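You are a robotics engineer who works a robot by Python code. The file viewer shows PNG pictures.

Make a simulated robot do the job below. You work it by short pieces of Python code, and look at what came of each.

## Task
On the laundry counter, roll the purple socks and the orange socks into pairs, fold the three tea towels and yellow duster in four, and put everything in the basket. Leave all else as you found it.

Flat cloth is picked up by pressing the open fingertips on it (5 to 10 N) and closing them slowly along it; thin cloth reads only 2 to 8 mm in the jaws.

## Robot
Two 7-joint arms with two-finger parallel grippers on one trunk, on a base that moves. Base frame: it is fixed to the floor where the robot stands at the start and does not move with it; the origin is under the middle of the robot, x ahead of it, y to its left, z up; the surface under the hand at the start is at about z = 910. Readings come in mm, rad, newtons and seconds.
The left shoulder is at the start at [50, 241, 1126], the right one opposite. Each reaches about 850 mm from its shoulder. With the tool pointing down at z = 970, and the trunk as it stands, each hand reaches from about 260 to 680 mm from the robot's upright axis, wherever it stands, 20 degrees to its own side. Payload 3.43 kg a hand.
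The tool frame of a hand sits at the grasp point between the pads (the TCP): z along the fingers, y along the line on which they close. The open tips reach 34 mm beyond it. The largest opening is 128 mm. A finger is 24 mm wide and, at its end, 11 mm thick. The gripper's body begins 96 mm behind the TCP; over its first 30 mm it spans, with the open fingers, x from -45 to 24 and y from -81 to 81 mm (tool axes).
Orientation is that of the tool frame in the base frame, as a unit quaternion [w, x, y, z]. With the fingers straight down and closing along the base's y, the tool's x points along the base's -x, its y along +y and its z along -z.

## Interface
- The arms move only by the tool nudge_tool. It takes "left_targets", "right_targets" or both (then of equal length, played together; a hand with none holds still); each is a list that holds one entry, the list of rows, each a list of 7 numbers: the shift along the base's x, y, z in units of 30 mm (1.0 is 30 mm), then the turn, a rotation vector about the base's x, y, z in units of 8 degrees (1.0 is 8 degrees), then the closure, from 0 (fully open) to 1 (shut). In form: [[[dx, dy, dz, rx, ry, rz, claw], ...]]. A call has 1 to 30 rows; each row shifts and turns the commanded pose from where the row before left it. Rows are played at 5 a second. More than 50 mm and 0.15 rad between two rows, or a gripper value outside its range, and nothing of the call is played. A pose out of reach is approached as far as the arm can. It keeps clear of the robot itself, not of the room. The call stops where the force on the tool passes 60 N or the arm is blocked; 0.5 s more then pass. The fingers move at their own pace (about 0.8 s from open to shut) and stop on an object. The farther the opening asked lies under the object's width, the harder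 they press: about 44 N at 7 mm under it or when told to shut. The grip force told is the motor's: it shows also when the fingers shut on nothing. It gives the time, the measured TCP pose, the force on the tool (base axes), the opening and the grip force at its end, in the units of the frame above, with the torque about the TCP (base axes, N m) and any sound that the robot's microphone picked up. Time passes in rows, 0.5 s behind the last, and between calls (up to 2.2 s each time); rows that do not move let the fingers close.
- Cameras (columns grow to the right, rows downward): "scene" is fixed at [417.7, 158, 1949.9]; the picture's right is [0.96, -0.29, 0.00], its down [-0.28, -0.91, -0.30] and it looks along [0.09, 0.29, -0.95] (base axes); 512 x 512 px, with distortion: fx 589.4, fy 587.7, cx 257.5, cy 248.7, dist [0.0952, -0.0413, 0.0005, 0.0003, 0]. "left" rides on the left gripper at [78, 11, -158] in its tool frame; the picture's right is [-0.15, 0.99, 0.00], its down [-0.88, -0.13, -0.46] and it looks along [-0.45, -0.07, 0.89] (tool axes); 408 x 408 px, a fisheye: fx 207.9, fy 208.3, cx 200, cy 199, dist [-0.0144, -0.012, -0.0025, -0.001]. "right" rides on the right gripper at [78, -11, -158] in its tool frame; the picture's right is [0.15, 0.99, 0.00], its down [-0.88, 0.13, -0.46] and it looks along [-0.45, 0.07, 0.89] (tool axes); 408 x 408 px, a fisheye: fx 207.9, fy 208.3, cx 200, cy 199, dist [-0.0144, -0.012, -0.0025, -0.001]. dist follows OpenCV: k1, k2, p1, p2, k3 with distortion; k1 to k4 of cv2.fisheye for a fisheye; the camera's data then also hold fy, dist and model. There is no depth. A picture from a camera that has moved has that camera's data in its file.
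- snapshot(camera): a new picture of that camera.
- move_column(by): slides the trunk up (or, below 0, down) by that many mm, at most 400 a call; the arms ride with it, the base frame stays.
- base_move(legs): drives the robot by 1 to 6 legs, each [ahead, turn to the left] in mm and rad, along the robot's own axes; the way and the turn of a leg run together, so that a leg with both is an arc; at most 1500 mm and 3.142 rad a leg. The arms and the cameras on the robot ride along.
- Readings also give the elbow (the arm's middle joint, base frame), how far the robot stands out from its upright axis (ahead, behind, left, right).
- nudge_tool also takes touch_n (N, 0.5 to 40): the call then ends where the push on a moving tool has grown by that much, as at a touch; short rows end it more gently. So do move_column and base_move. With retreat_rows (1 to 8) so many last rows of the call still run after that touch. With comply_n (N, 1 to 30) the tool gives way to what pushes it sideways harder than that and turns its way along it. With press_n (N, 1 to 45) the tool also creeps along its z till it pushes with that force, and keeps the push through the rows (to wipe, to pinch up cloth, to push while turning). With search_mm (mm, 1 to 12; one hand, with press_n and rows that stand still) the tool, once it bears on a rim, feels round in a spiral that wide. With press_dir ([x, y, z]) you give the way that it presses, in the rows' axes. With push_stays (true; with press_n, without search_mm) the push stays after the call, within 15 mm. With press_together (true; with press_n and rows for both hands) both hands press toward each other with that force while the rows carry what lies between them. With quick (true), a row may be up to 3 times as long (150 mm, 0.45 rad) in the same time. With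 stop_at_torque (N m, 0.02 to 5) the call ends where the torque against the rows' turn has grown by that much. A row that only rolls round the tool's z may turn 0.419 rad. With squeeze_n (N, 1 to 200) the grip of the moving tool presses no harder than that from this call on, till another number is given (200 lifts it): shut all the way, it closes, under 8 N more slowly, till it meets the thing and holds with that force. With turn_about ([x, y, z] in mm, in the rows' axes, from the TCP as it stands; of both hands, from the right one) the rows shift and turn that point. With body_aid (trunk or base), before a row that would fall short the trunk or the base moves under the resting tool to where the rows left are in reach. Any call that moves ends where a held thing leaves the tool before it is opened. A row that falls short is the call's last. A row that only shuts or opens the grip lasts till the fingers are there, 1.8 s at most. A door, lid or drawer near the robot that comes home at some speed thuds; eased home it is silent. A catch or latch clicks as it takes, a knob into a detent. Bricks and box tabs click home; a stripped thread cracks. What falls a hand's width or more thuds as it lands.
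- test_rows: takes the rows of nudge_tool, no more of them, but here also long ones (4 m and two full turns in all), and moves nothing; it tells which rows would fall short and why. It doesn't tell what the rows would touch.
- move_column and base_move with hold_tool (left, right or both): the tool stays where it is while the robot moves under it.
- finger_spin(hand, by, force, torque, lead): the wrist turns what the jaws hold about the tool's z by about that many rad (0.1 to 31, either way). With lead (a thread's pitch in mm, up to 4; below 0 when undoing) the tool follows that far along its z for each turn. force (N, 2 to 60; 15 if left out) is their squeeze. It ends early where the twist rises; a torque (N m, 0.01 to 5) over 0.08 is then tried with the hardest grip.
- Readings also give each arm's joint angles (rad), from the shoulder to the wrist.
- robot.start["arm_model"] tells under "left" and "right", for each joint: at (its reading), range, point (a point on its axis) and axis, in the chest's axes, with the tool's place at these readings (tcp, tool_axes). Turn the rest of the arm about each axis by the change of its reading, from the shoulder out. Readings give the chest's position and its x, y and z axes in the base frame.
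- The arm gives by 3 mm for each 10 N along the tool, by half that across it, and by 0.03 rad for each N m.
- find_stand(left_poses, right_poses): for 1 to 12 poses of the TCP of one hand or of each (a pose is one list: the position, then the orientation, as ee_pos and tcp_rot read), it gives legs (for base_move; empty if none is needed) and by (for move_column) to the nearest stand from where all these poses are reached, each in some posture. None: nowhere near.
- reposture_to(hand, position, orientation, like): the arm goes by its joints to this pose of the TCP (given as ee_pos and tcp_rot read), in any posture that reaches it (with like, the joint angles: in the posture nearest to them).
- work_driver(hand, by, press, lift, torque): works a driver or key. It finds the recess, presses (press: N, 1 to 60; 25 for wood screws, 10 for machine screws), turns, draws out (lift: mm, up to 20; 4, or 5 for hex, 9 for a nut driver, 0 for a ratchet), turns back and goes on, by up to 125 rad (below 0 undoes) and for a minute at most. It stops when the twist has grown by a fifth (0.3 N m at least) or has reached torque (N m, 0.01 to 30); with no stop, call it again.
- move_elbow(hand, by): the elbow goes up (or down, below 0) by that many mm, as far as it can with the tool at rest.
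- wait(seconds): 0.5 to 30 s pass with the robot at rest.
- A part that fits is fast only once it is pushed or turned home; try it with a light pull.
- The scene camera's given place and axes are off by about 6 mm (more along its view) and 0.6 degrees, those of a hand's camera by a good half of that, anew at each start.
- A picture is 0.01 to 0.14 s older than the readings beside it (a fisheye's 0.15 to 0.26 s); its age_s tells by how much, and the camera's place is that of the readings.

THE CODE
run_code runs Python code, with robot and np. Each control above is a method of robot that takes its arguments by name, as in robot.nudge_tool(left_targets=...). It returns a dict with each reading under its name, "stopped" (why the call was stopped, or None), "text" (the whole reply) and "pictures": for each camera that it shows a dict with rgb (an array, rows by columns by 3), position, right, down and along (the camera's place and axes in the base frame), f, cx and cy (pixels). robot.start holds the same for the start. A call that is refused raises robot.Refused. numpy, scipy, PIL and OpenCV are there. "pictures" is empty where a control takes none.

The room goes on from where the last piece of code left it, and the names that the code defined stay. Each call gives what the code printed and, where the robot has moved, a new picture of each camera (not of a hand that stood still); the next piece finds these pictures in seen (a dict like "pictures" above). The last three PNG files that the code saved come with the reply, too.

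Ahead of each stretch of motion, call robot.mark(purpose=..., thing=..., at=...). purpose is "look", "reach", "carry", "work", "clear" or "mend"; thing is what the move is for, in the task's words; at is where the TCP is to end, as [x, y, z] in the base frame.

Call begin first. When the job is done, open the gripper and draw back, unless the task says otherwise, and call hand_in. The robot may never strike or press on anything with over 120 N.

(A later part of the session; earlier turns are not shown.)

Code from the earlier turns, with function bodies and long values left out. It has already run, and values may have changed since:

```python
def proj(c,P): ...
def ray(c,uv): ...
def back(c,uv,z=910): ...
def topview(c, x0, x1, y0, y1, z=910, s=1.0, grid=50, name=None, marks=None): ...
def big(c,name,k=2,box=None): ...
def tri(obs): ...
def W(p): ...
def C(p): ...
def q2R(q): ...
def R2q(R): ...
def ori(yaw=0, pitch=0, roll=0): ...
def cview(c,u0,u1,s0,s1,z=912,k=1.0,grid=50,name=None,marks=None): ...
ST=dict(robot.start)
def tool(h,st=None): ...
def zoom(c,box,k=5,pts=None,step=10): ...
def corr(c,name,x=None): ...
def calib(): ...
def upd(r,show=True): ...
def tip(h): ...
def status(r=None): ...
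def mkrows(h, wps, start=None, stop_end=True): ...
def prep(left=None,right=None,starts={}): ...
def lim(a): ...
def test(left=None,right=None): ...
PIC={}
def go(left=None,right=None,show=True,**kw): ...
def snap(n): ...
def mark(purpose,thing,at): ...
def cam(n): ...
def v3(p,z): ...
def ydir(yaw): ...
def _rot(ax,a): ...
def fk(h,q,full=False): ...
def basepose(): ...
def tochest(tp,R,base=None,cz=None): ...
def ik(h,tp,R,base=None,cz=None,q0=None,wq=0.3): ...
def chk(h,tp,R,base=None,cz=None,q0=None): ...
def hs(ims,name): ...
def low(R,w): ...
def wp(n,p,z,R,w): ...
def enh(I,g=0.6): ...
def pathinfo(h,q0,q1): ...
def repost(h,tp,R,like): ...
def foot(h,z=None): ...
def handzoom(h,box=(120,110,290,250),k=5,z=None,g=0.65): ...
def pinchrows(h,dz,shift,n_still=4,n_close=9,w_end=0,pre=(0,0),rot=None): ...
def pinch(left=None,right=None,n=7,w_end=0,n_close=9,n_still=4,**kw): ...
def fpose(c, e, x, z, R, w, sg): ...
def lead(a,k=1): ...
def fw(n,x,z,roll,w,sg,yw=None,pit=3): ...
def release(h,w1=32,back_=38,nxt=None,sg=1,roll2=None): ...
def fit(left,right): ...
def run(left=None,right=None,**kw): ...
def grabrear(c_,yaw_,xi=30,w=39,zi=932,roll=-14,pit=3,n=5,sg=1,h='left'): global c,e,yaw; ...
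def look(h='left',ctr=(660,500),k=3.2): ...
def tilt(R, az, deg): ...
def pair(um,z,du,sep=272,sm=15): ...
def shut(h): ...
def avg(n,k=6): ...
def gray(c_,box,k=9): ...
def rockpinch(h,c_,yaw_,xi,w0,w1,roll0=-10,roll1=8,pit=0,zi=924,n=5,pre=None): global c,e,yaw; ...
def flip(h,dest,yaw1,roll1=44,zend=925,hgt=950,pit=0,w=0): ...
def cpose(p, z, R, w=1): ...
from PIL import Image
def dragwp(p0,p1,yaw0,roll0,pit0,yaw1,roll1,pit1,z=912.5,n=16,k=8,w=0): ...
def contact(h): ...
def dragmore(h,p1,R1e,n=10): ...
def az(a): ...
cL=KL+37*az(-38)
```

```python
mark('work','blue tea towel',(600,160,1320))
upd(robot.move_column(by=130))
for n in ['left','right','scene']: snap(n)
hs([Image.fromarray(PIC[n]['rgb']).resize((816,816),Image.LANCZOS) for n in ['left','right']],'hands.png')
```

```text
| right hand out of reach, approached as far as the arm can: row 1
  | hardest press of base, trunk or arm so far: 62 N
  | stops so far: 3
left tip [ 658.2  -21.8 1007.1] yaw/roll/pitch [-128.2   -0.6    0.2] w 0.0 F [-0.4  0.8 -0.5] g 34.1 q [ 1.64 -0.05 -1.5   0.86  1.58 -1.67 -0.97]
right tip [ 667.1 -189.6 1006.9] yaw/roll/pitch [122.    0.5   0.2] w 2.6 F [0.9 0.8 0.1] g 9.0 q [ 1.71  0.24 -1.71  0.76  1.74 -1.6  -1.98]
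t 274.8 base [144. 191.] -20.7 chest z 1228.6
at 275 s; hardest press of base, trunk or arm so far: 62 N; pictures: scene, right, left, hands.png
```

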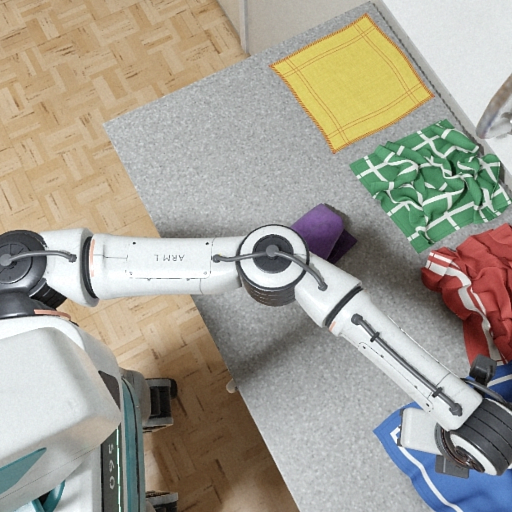

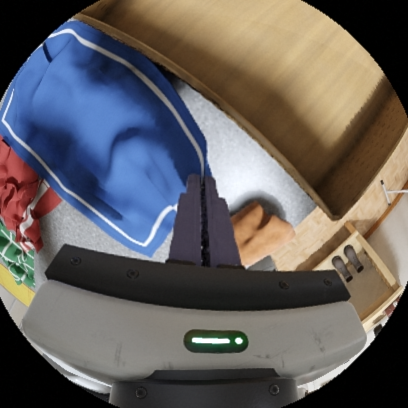

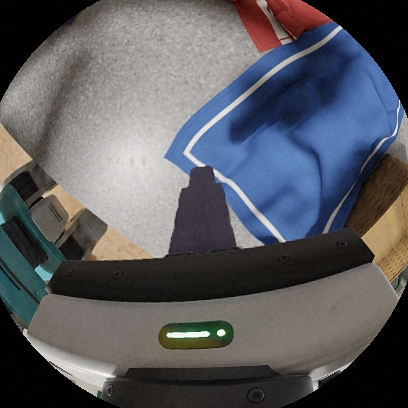

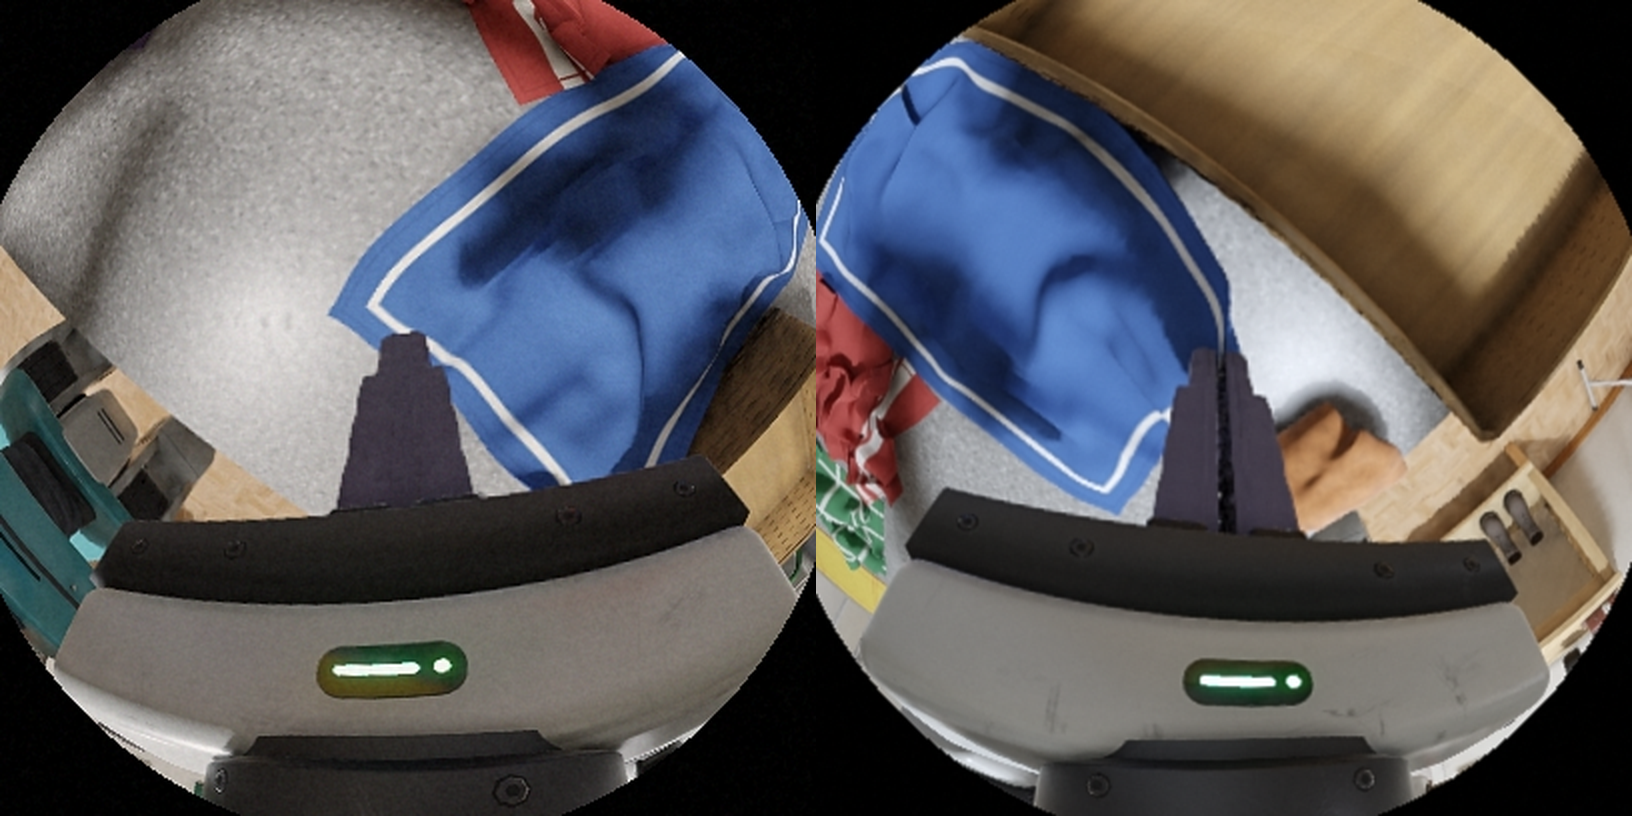

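```python
avg('left',3);avg('scene',3);avg('right',3)
hs([enh(cview(cam(n),570,750,-120,60,z=912,k=3.4,grid=20),0.7) for n in ['left','scene','right']],'b.png')
```

```text
at 275 s; hardest press of base, trunk or arm so far: 62 N; pictures: b.png
```

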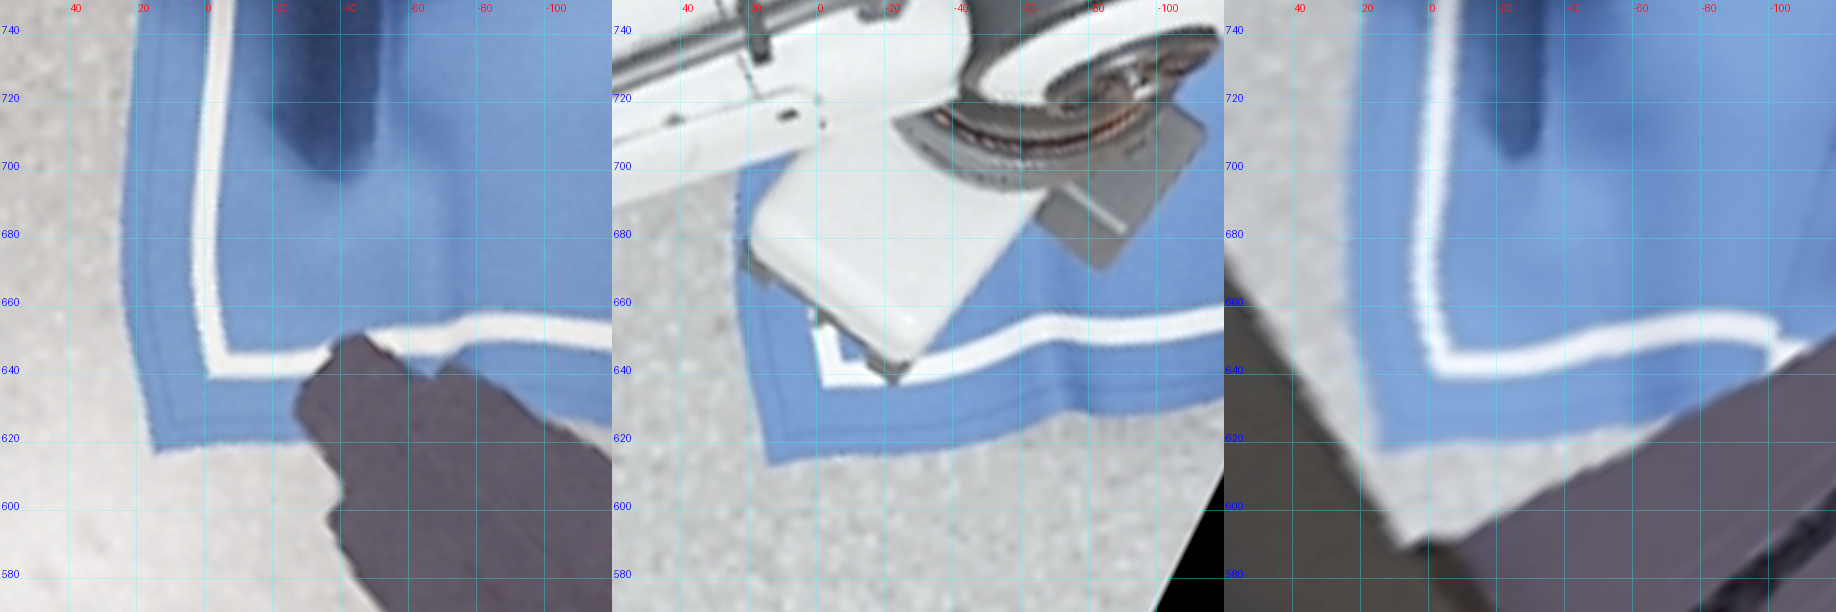

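```python
KL=np.array([616,15.]); cL=KL+46*az(-40)
mark('mend','blue tea towel',v3(cL,912))
r=run([(7,v3(cL,920),ori(-130),52)],None,ld=2,show=False)
print(tip('left'),ST['left_grip_width'])
r=pinch(left=(-7.5,14*az(-40)),n=7,n_still=3,n_close=9)
snap('left')
hs([handzoom('left',(120,110,290,250),5)],'a.png')
```

```text
[651.87625299 -14.94815771 920.40033997] 52.3
  | left joints allow a turn about the tool's z of: [1.92, -4.014]
  | hardest press of base, trunk or arm so far: 62 N
  | stops so far: 3
left tip [661.6 -24.6 911.7] yaw/roll/pitch [-1.3e+02 -2.0e-01  1.0e-01] w 2.1 F [-0.7  1.8  7. ] g 44.3 q [ 1.47 -0.06 -1.54  0.83  1.48 -1.53 -1.02]
right tip [ 666.8 -188.9 1008.4] yaw/roll/pitch [122.    0.3   0.2] w 2.6 F [ 1.1 -0.  -0.7] g 8.7 q [ 1.71  0.25 -1.71  0.76  1.74 -1.6  -1.98]
t 280.3 base [144. 191.] -20.7 chest z 1228.5
at 280 s; hardest press of base, trunk or arm so far: 62 N; pictures: scene, left, a.png
```

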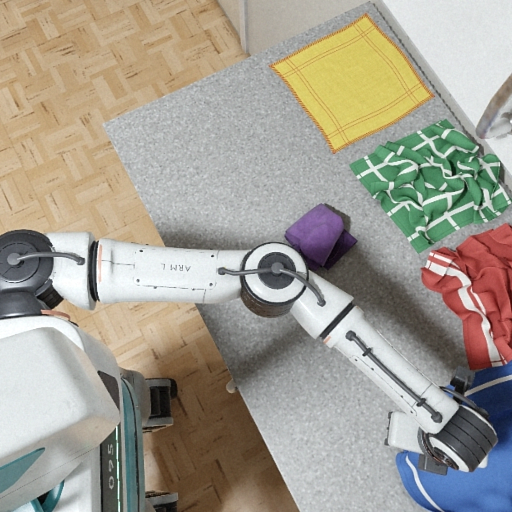

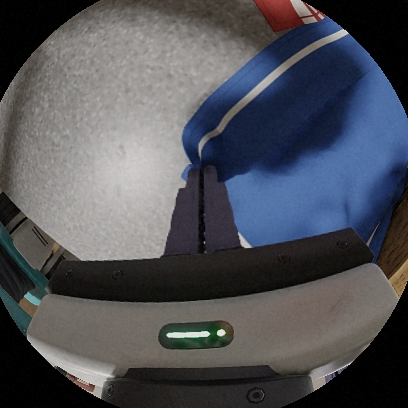

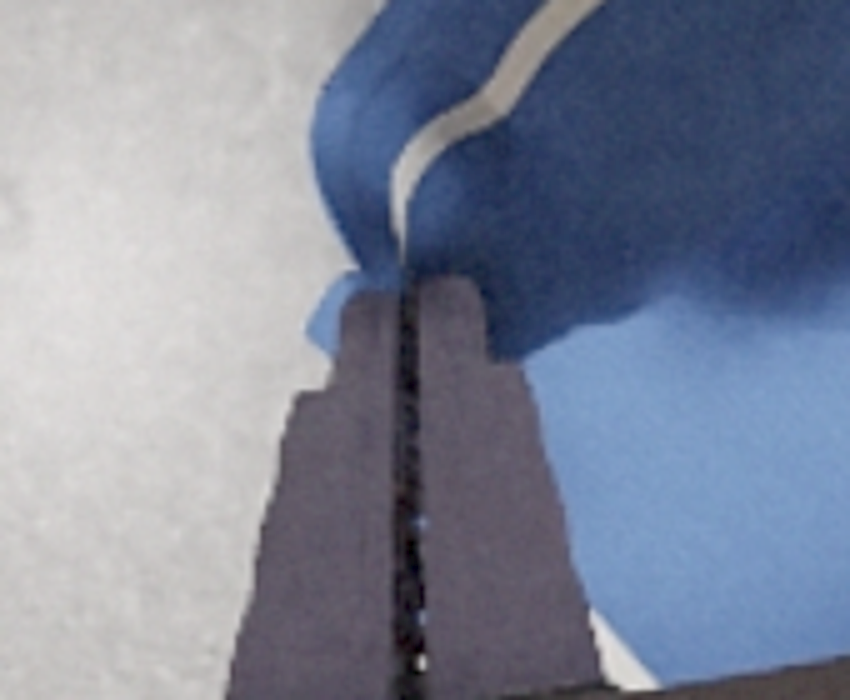

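```python
mark('work','blue tea towel',(480,155,1330))
Lw=[(5,(655,-15,1060),ori(-125,8),0),(7,(625,25,1290),tilt(ori(-108,26),0,12),0),(7,(480,155,1330),tilt(ori(-100,35),0,5),0)]
Rw=[(5,(660,-189,1075),tilt(ori(120,6),0,5),0),(7,(625,-158,1290),tilt(ori(108,26),0,12),0),(7,(480,-31,1330),tilt(ori(100,35),0,5),0)]
r=run(Lw,Rw)
for n in ['left','right','scene']: snap(n)
hs([Image.fromarray(PIC[n]['rgb']).resize((816,816),Image.LANCZOS) for n in ['left','right']],'hands.png')
```

```text
right hand would fall short: row 10, 11 (row 10: joint 4, 6 at its end (1 is at the shoulder); short by 22.0 mm and 0.052 rad; another posture of the arm reaches the last pose; with body_aid the robot looks for a place from which the rows are in reach)
at 280 s; hardest press of base, trunk or arm so far: 62 N; pictures: scene, hands.png
```

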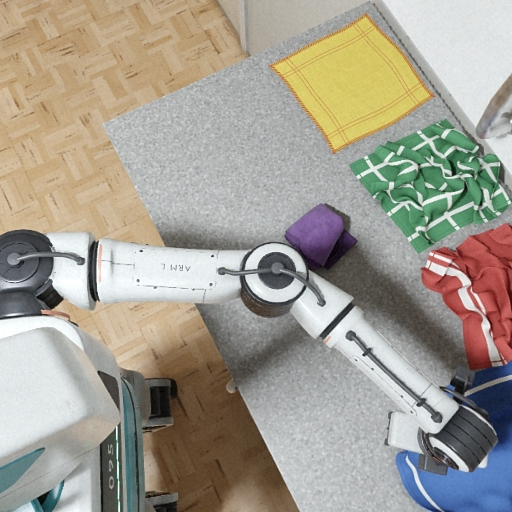

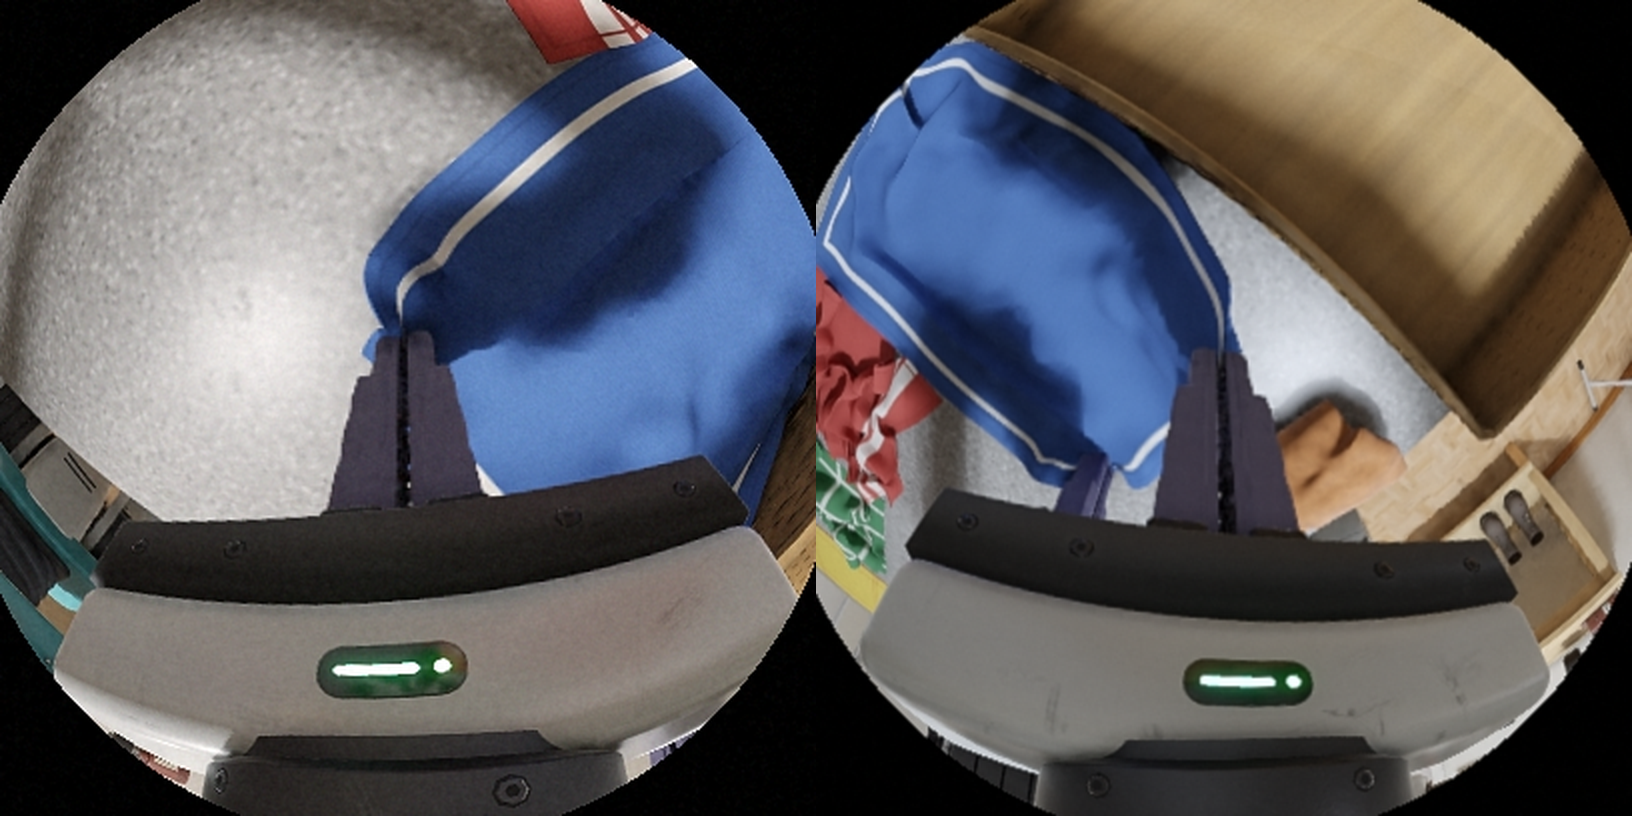

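```python
Lw=[(5,(650,-15,1060),tilt(ori(-125,6),0,8),0),(7,(590,35,1290),tilt(ori(-110,22),0,20),0),(7,(480,155,1330),tilt(ori(-100,35),0,10),0)]
Rw=[(5,(652,-189,1075),tilt(ori(120,6),0,12),0),(7,(590,-148,1290),tilt(ori(110,22),0,20),0),(7,(480,-31,1330),tilt(ori(100,35),0,10),0)]
r=run(Lw,Rw)
if r:
  for n in ['left','right','scene']: snap(n)
  hs([Image.fromarray(PIC[n]['rgb']).resize((816,816),Image.LANCZOS) for n in ['left','right']],'hands.png')
```

```text
| left joints allow a turn about the tool's z of: [3.142, -3.316]
  | right joints allow a turn about the tool's z of: [4.363, -2.094]
  | hardest press of base, trunk or arm so far: 62 N
  | stops so far: 3
left tip [ 480.3  154.9 1326.6] yaw/roll/pitch [-100.2   10.    33. ] w 1.8 F [ 1.7  1.8 -1.4] g 44.3 q [ 2.04  0.77 -0.91  1.92  2.15 -1.71  0.05]
right tip [ 480.1  -31.6 1329.6] yaw/roll/pitch [100.4  -9.8  33.2] w 2.6 F [1.6 0.6 0.7] g 8.1 q [ 2.11  0.63 -1.32  1.35  2.44 -1.8  -1.06]
t 284.6 base [144. 191.] -20.7 chest z 1230.7
at 285 s; hardest press of base, trunk or arm so far: 62 N; pictures: scene, right, left, hands.png
```

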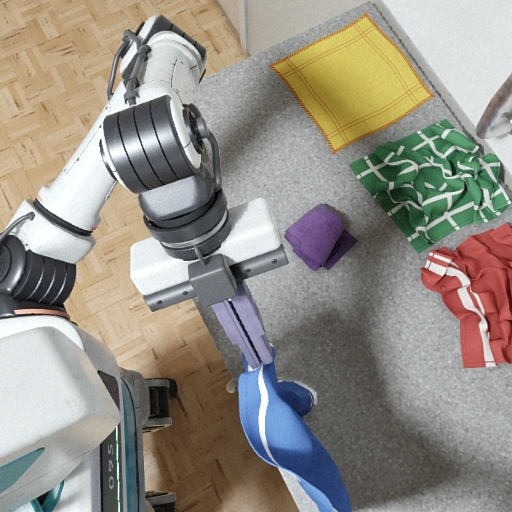

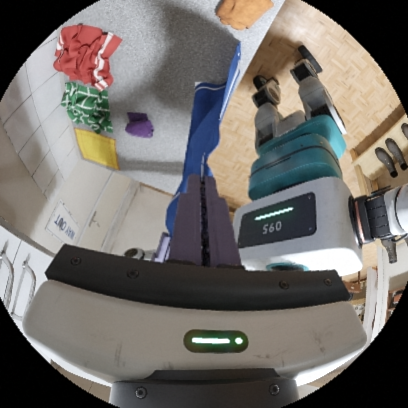

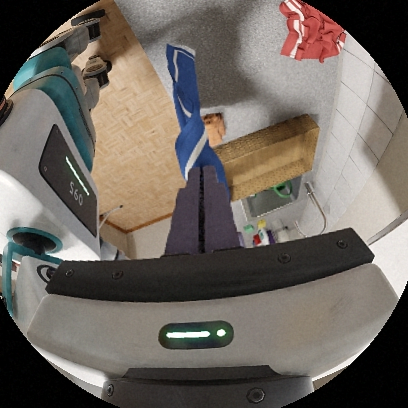

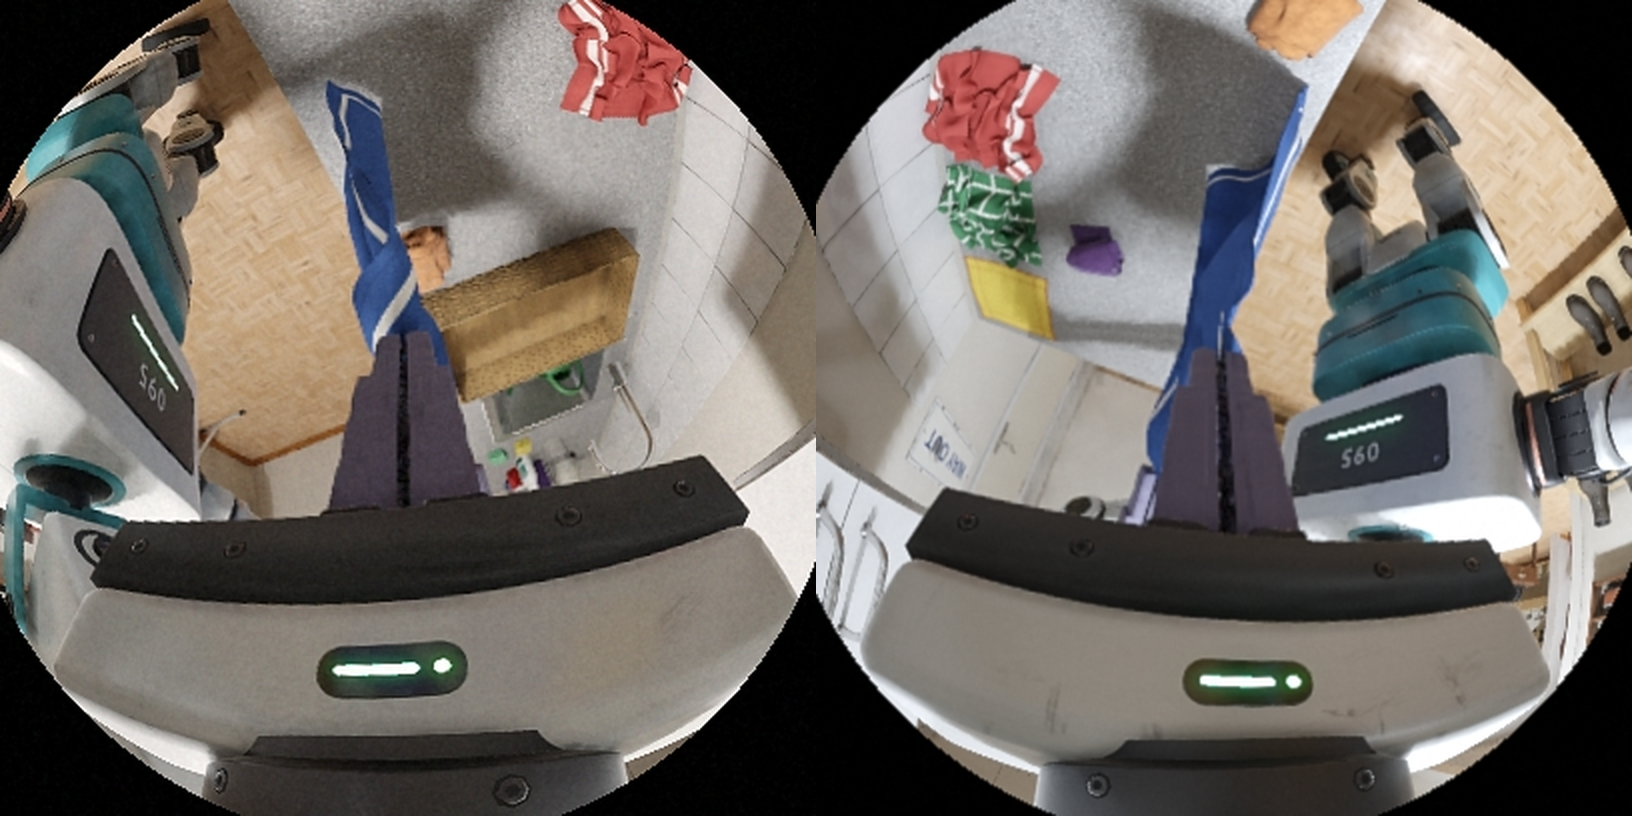

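```python
PIC.update(seen)
for n in ['left','right','scene']: avg(n,3)
hs([enh(zoom(cam('left'),(140,20,240,190),5),0.8),enh(zoom(cam('right'),(160,25,260,195),5),0.8),enh(zoom(cam('scene'),(225,342,365,512),5),0.8)],'a.png')
```

```text
at 288 s; hardest press of base, trunk or arm so far: 62 N; pictures: a.png
```

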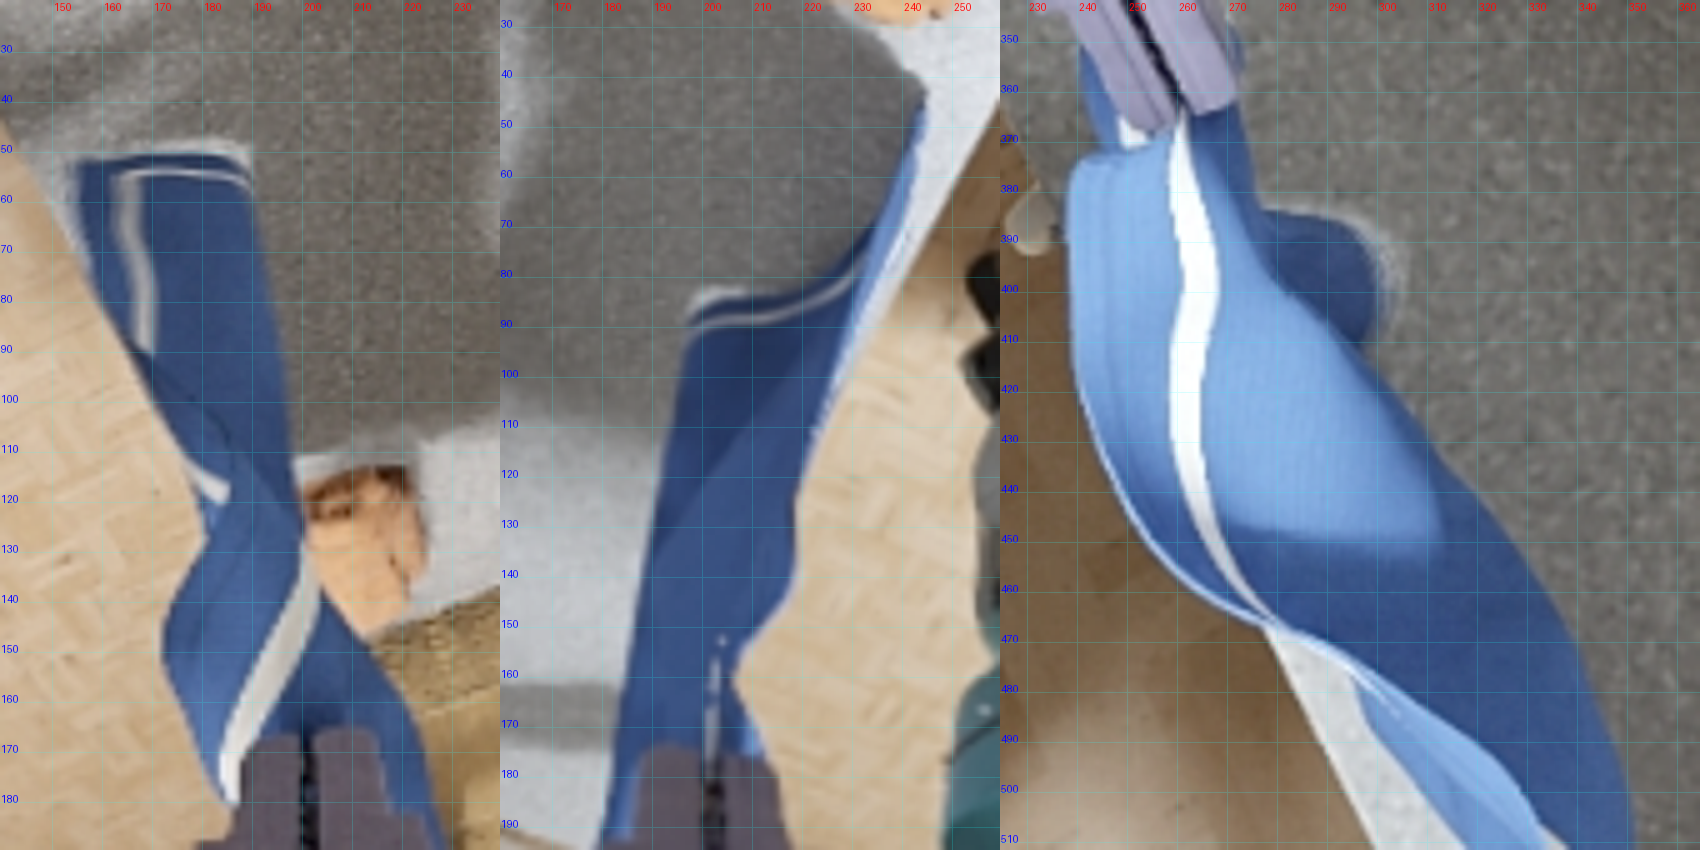

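```python
cl,cr,cs=cam('left'),cam('right'),cam('scene')
for z in (920,935,950):
    print(z,'L',C(back(cl,[(155,52),(170,51),(183,51),(189,55)],z)).round(0)[:,:2].tolist(),'\n   R',C(back(cr,[(245,43),(236,66),(228,77),(215,83),(203,84),(197,88)],z)).round(0)[:,:2].tolist(),'\n   S',C(back(cs,[(277,383),(292,386),(300,398),(297,410)],z)).round(0)[:,:2].tolist())
print(C(back(cs,[(259,365),(239,374),(238,400),(243,430),(255,453),(277,466),(300,478),(322,492),(333,507)],1330)).round(0)[:,:2].tolist())
```

```text
920 L [[472.0, 160.0], [506.0, 146.0], [536.0, 132.0], [546.0, 114.0]] 
   R [[486.0, -67.0], [480.0, 5.0], [485.0, 45.0], [510.0, 79.0], [540.0, 97.0], [551.0, 117.0]] 
   S [[509.0, 153.0], [529.0, 137.0], [531.0, 114.0], [518.0, 99.0]]
935 L [[473.0, 165.0], [506.0, 151.0], [535.0, 137.0], [544.0, 120.0]] 
   R [[486.0, -71.0], [480.0, -1.0], [486.0, 38.0], [510.0, 71.0], [539.0, 89.0], [550.0, 108.0]] 
   S [[508.0, 152.0], [527.0, 136.0], [530.0, 113.0], [516.0, 99.0]]
950 L [[474.0, 169.0], [506.0, 156.0], [533.0, 142.0], [543.0, 126.0]] 
   R [[487.0, -75.0], [481.0, -7.0], [487.0, 31.0], [510.0, 63.0], [538.0, 80.0], [549.0, 99.0]] 
   S [[507.0, 151.0], [526.0, 135.0], [529.0, 113.0], [515.0, 99.0]]
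[[474.0, 148.0], [452.0, 149.0], [439.0, 127.0], [431.0, 99.0], [432.0, 75.0], [445.0, 54.0], [460.0, 35.0], [473.0, 14.0], [476.0, -1.0]]
at 288 s; hardest press of base, trunk or arm so far: 62 N; pictures: none, as the robot has not moved
```

```python
r=run([(4,(478,178,1329),tilt(ori(-93,40),0,8),0)],[(4,(478,-31,1330),tilt(ori(95,40),0,8),0)])
for n in ['left','right','scene']: snap(n)
hs([enh(zoom(cam('left'),(140,20,240,190),5),0.8),enh(zoom(cam('right'),(160,25,260,195),5),0.8),enh(zoom(cam('scene'),(215,322,355,492),5),0.8)],'a.png')
```

```text
| left joints allow a turn about the tool's z of: [3.316, -3.142]
  | right joints allow a turn about the tool's z of: [4.189, -2.269]
  | hardest press of base, trunk or arm so far: 62 N
  | stops so far: 3
left tip [ 477.9  178.  1328.6] yaw/roll/pitch [-92.7   7.8  39.5] w 1.8 F [ 1.2  2.8 -1.8] g 44.2 q [ 2.    0.92 -0.84  2.02  2.18 -1.64  0.15]
right tip [ 478.2  -30.5 1329.7] yaw/roll/pitch [95.  -8.  39.2] w 2.6 F [1.9 0.3 0.9] g 8.3 q [ 2.07  0.69 -1.31  1.39  2.48 -1.73 -0.98]
t 291.6 base [144. 191.] -20.7 chest z 1230.7
at 292 s; hardest press of base, trunk or arm so far: 62 N; pictures: scene, right, left, a.png
```

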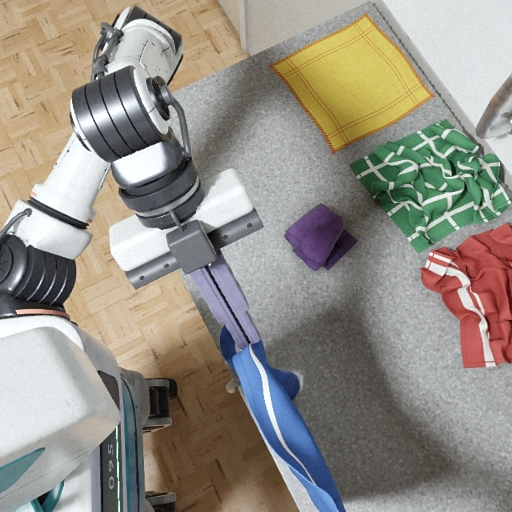

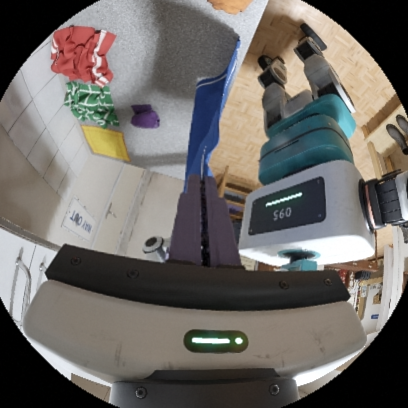

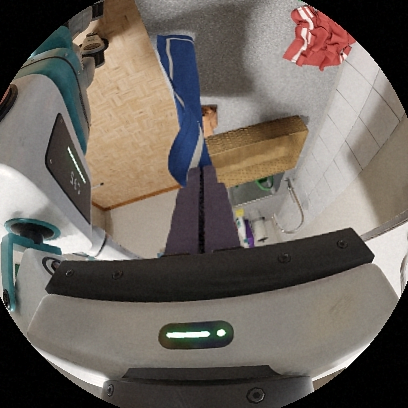

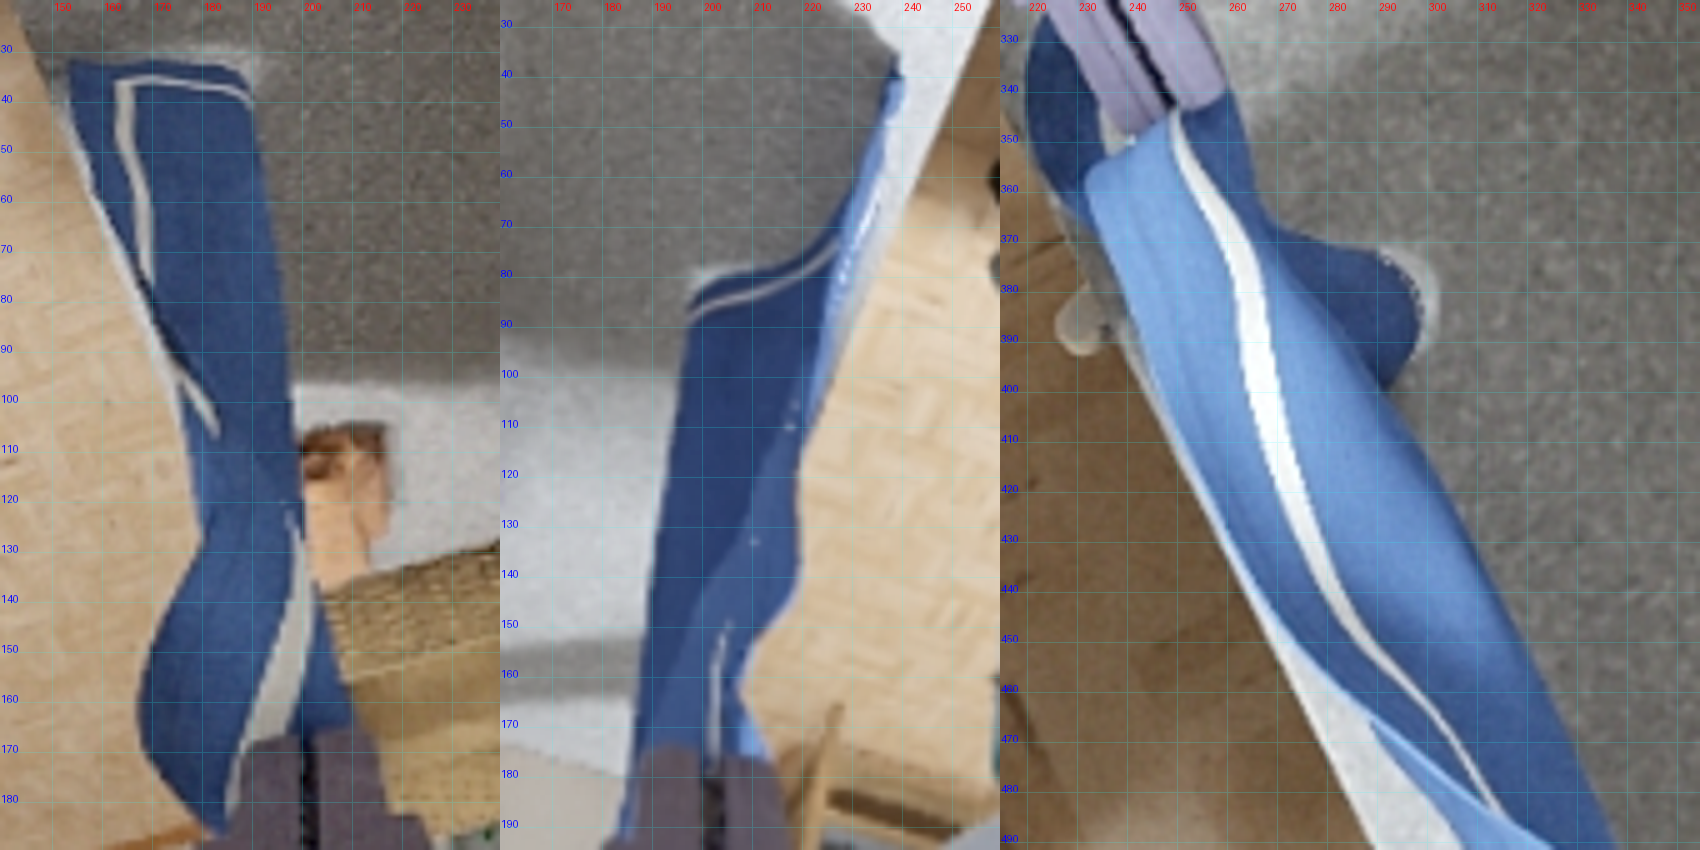

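```python
mark('work','blue tea towel',(610,178,1220))
def both(seq,sl=178,sr=-31,dzl=0):
    Lw=[(n,(u,sl,z+dzl),tilt(ori(-y_,p_),0,t_),w) for n,u,z,y_,p_,t_,w in seq]
    Rw=[(n,(u,sr,z),tilt(ori(y_,p_),0,t_),w) for n,u,z,y_,p_,t_,w in seq]
    return Lw,Rw
r=run(*both([(3,515,1305,95,39,10,0),(3,560,1272,96,37,12,0),(4,612,1220,98,35,15,0)]))
for n in ['left','right','scene']: snap(n)
hs([enh(cview(cam(n),420,720,-130,280,z=912,k=1.5),0.8) for n in ['left','right','scene']],'a.png')
```

```text
| left joints allow a turn about the tool's z of: [2.618, -3.316]
  | right joints allow a turn about the tool's z of: [4.538, -1.745]
  | hardest press of base, trunk or arm so far: 62 N
  | stops so far: 3
left tip [ 612.4  177.8 1220.6] yaw/roll/pitch [-98.1  15.2  32.8] w 1.8 F [ 0.2  0.5 -0.8] g 43.8 q [ 1.7   1.   -0.97  1.97  1.87 -1.56 -0.34]
right tip [ 612.3  -31.4 1219.9] yaw/roll/pitch [ 98.1 -15.   32.7] w 2.6 F [ 1.5 -0.2  1.5] g 8.4 q [ 1.9   0.49 -1.43  1.18  2.23 -1.56 -1.32]
t 294.6 base [144. 191.] -20.7 chest z 1228.9
at 295 s; hardest press of base, trunk or arm so far: 62 N; pictures: scene, right, left, a.png
```

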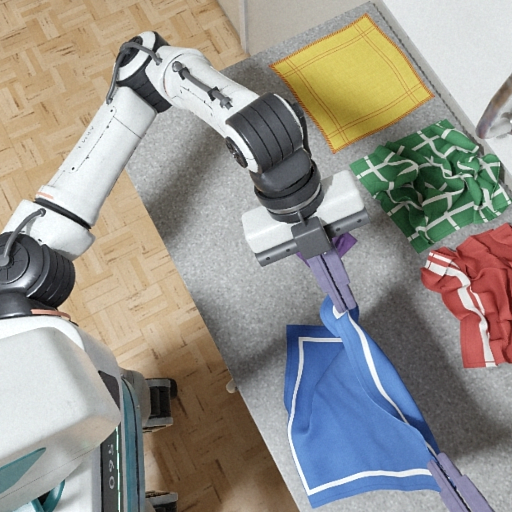

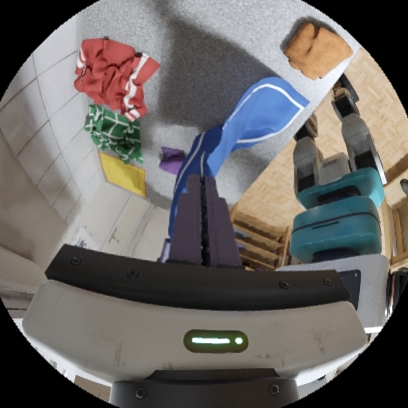

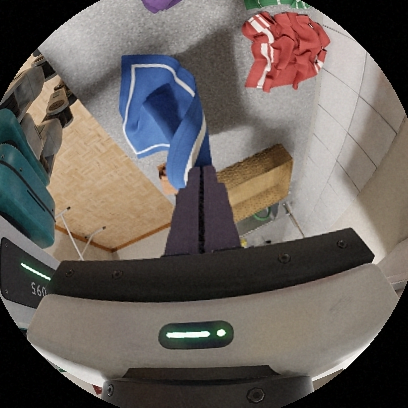

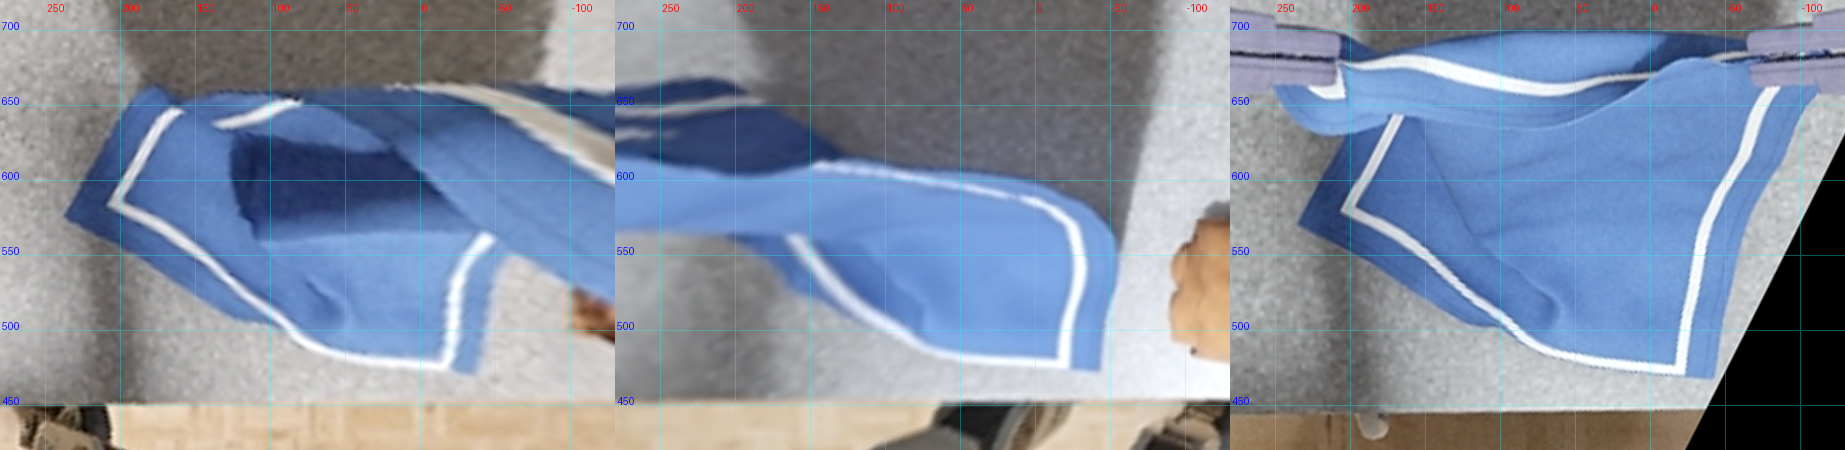

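```python
r=run(*both([(6,695,1208,100,30,22,0)]))
for n in ['left','right','scene']: snap(n)
hs([enh(cview(cam(n),460,780,-130,280,z=912,k=1.5),0.8) for n in ['left','right','scene']],'a.png')
```

```text
| left joints allow a turn about the tool's z of: [2.443, -3.491]
  | right joints allow a turn about the tool's z of: [4.712, -1.396]
  | hardest press of base, trunk or arm so far: 62 N
  | stops so far: 3
left tip [ 694.7  178.7 1207.4] yaw/roll/pitch [-101.1   21.5   26.1] w 1.8 F [-0.1  2.6 -1.9] g 43.9 q [ 1.69  0.92 -1.05  1.77  1.7  -1.58 -0.58]
right tip [ 694.7  -30.  1207.8] yaw/roll/pitch [100.8 -21.4  26.2] w 2.6 F [-0.4  0.7  1.2] g 8.1 q [ 1.88  0.27 -1.44  0.85  2.09 -1.53 -1.52]
t 298.0 base [144. 191.] -20.7 chest z 1230.3
at 298 s; hardest press of base, trunk or arm so far: 62 N; pictures: scene, right, left, a.png
```

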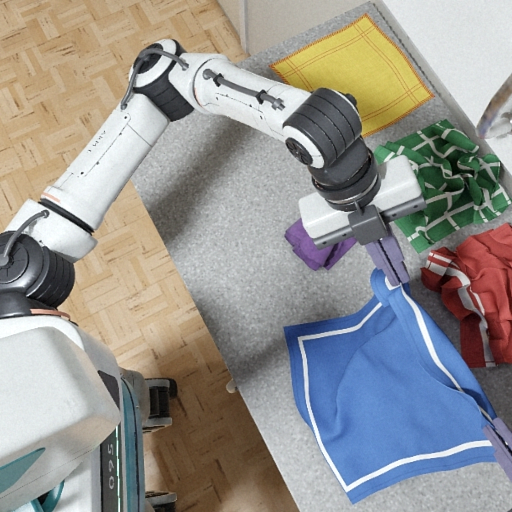

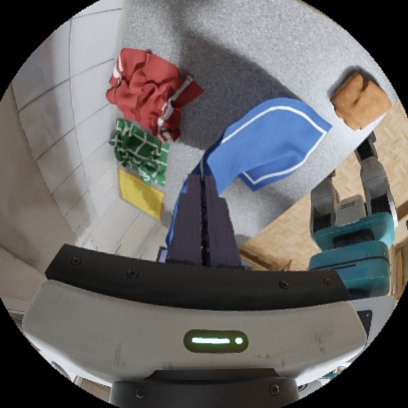

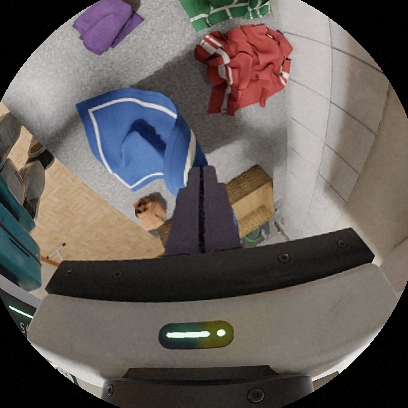

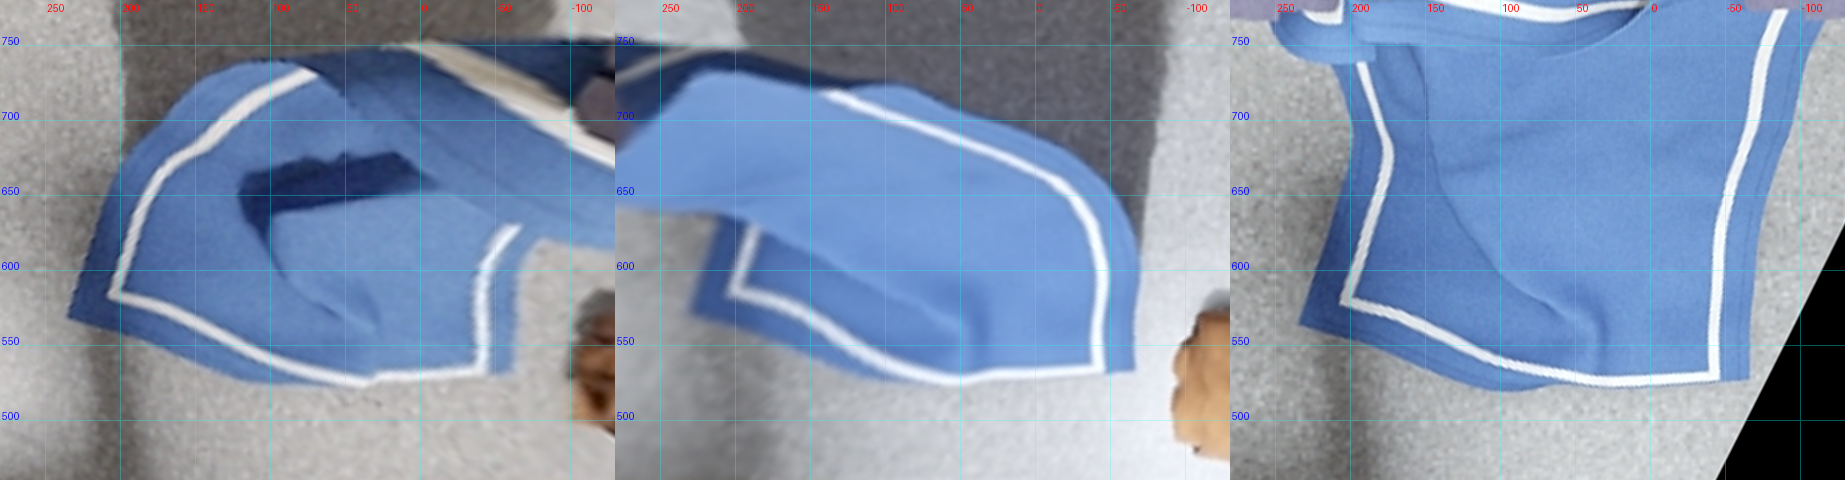

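```python
mark('mend','blue tea towel',(450,178,1340))
r=run(*both([(6,570,1320,96,37,14,0),(6,445,1340,94,40,10,0)]))
if r:
  for n in ['left','right','scene']: snap(n)
  hs([enh(zoom(cam('left'),(130,10,240,190),5),0.8),enh(zoom(cam('right'),(160,15,270,195),5),0.8),enh(zoom(cam('scene'),(180,322,320,502),5),0.8)],'a.png')
```

```text
| left joints allow a turn about the tool's z of: [3.316, -2.967]
  | right joints allow a turn about the tool's z of: [4.189, -2.269]
  | hardest press of base, trunk or arm so far: 62 N
  | stops so far: 3
left tip [ 445.2  177.8 1340.4] yaw/roll/pitch [-93.9   9.9  39.3] w 1.8 F [ 0.8  1.4 -0.4] g 43.7 q [ 2.08  0.88 -0.82  2.05  2.22 -1.65  0.22]
right tip [ 444.3  -31.8 1341.2] yaw/roll/pitch [ 94.  -10.1  39.1] w 2.6 F [1.7 0.3 1.1] g 7.9 q [ 2.12  0.78 -1.28  1.51  2.52 -1.71 -0.91]
t 301.3 base [144. 191.] -20.7 chest z 1229.3
at 302 s; hardest press of base, trunk or arm so far: 62 N; pictures: scene, right, left, a.png
```

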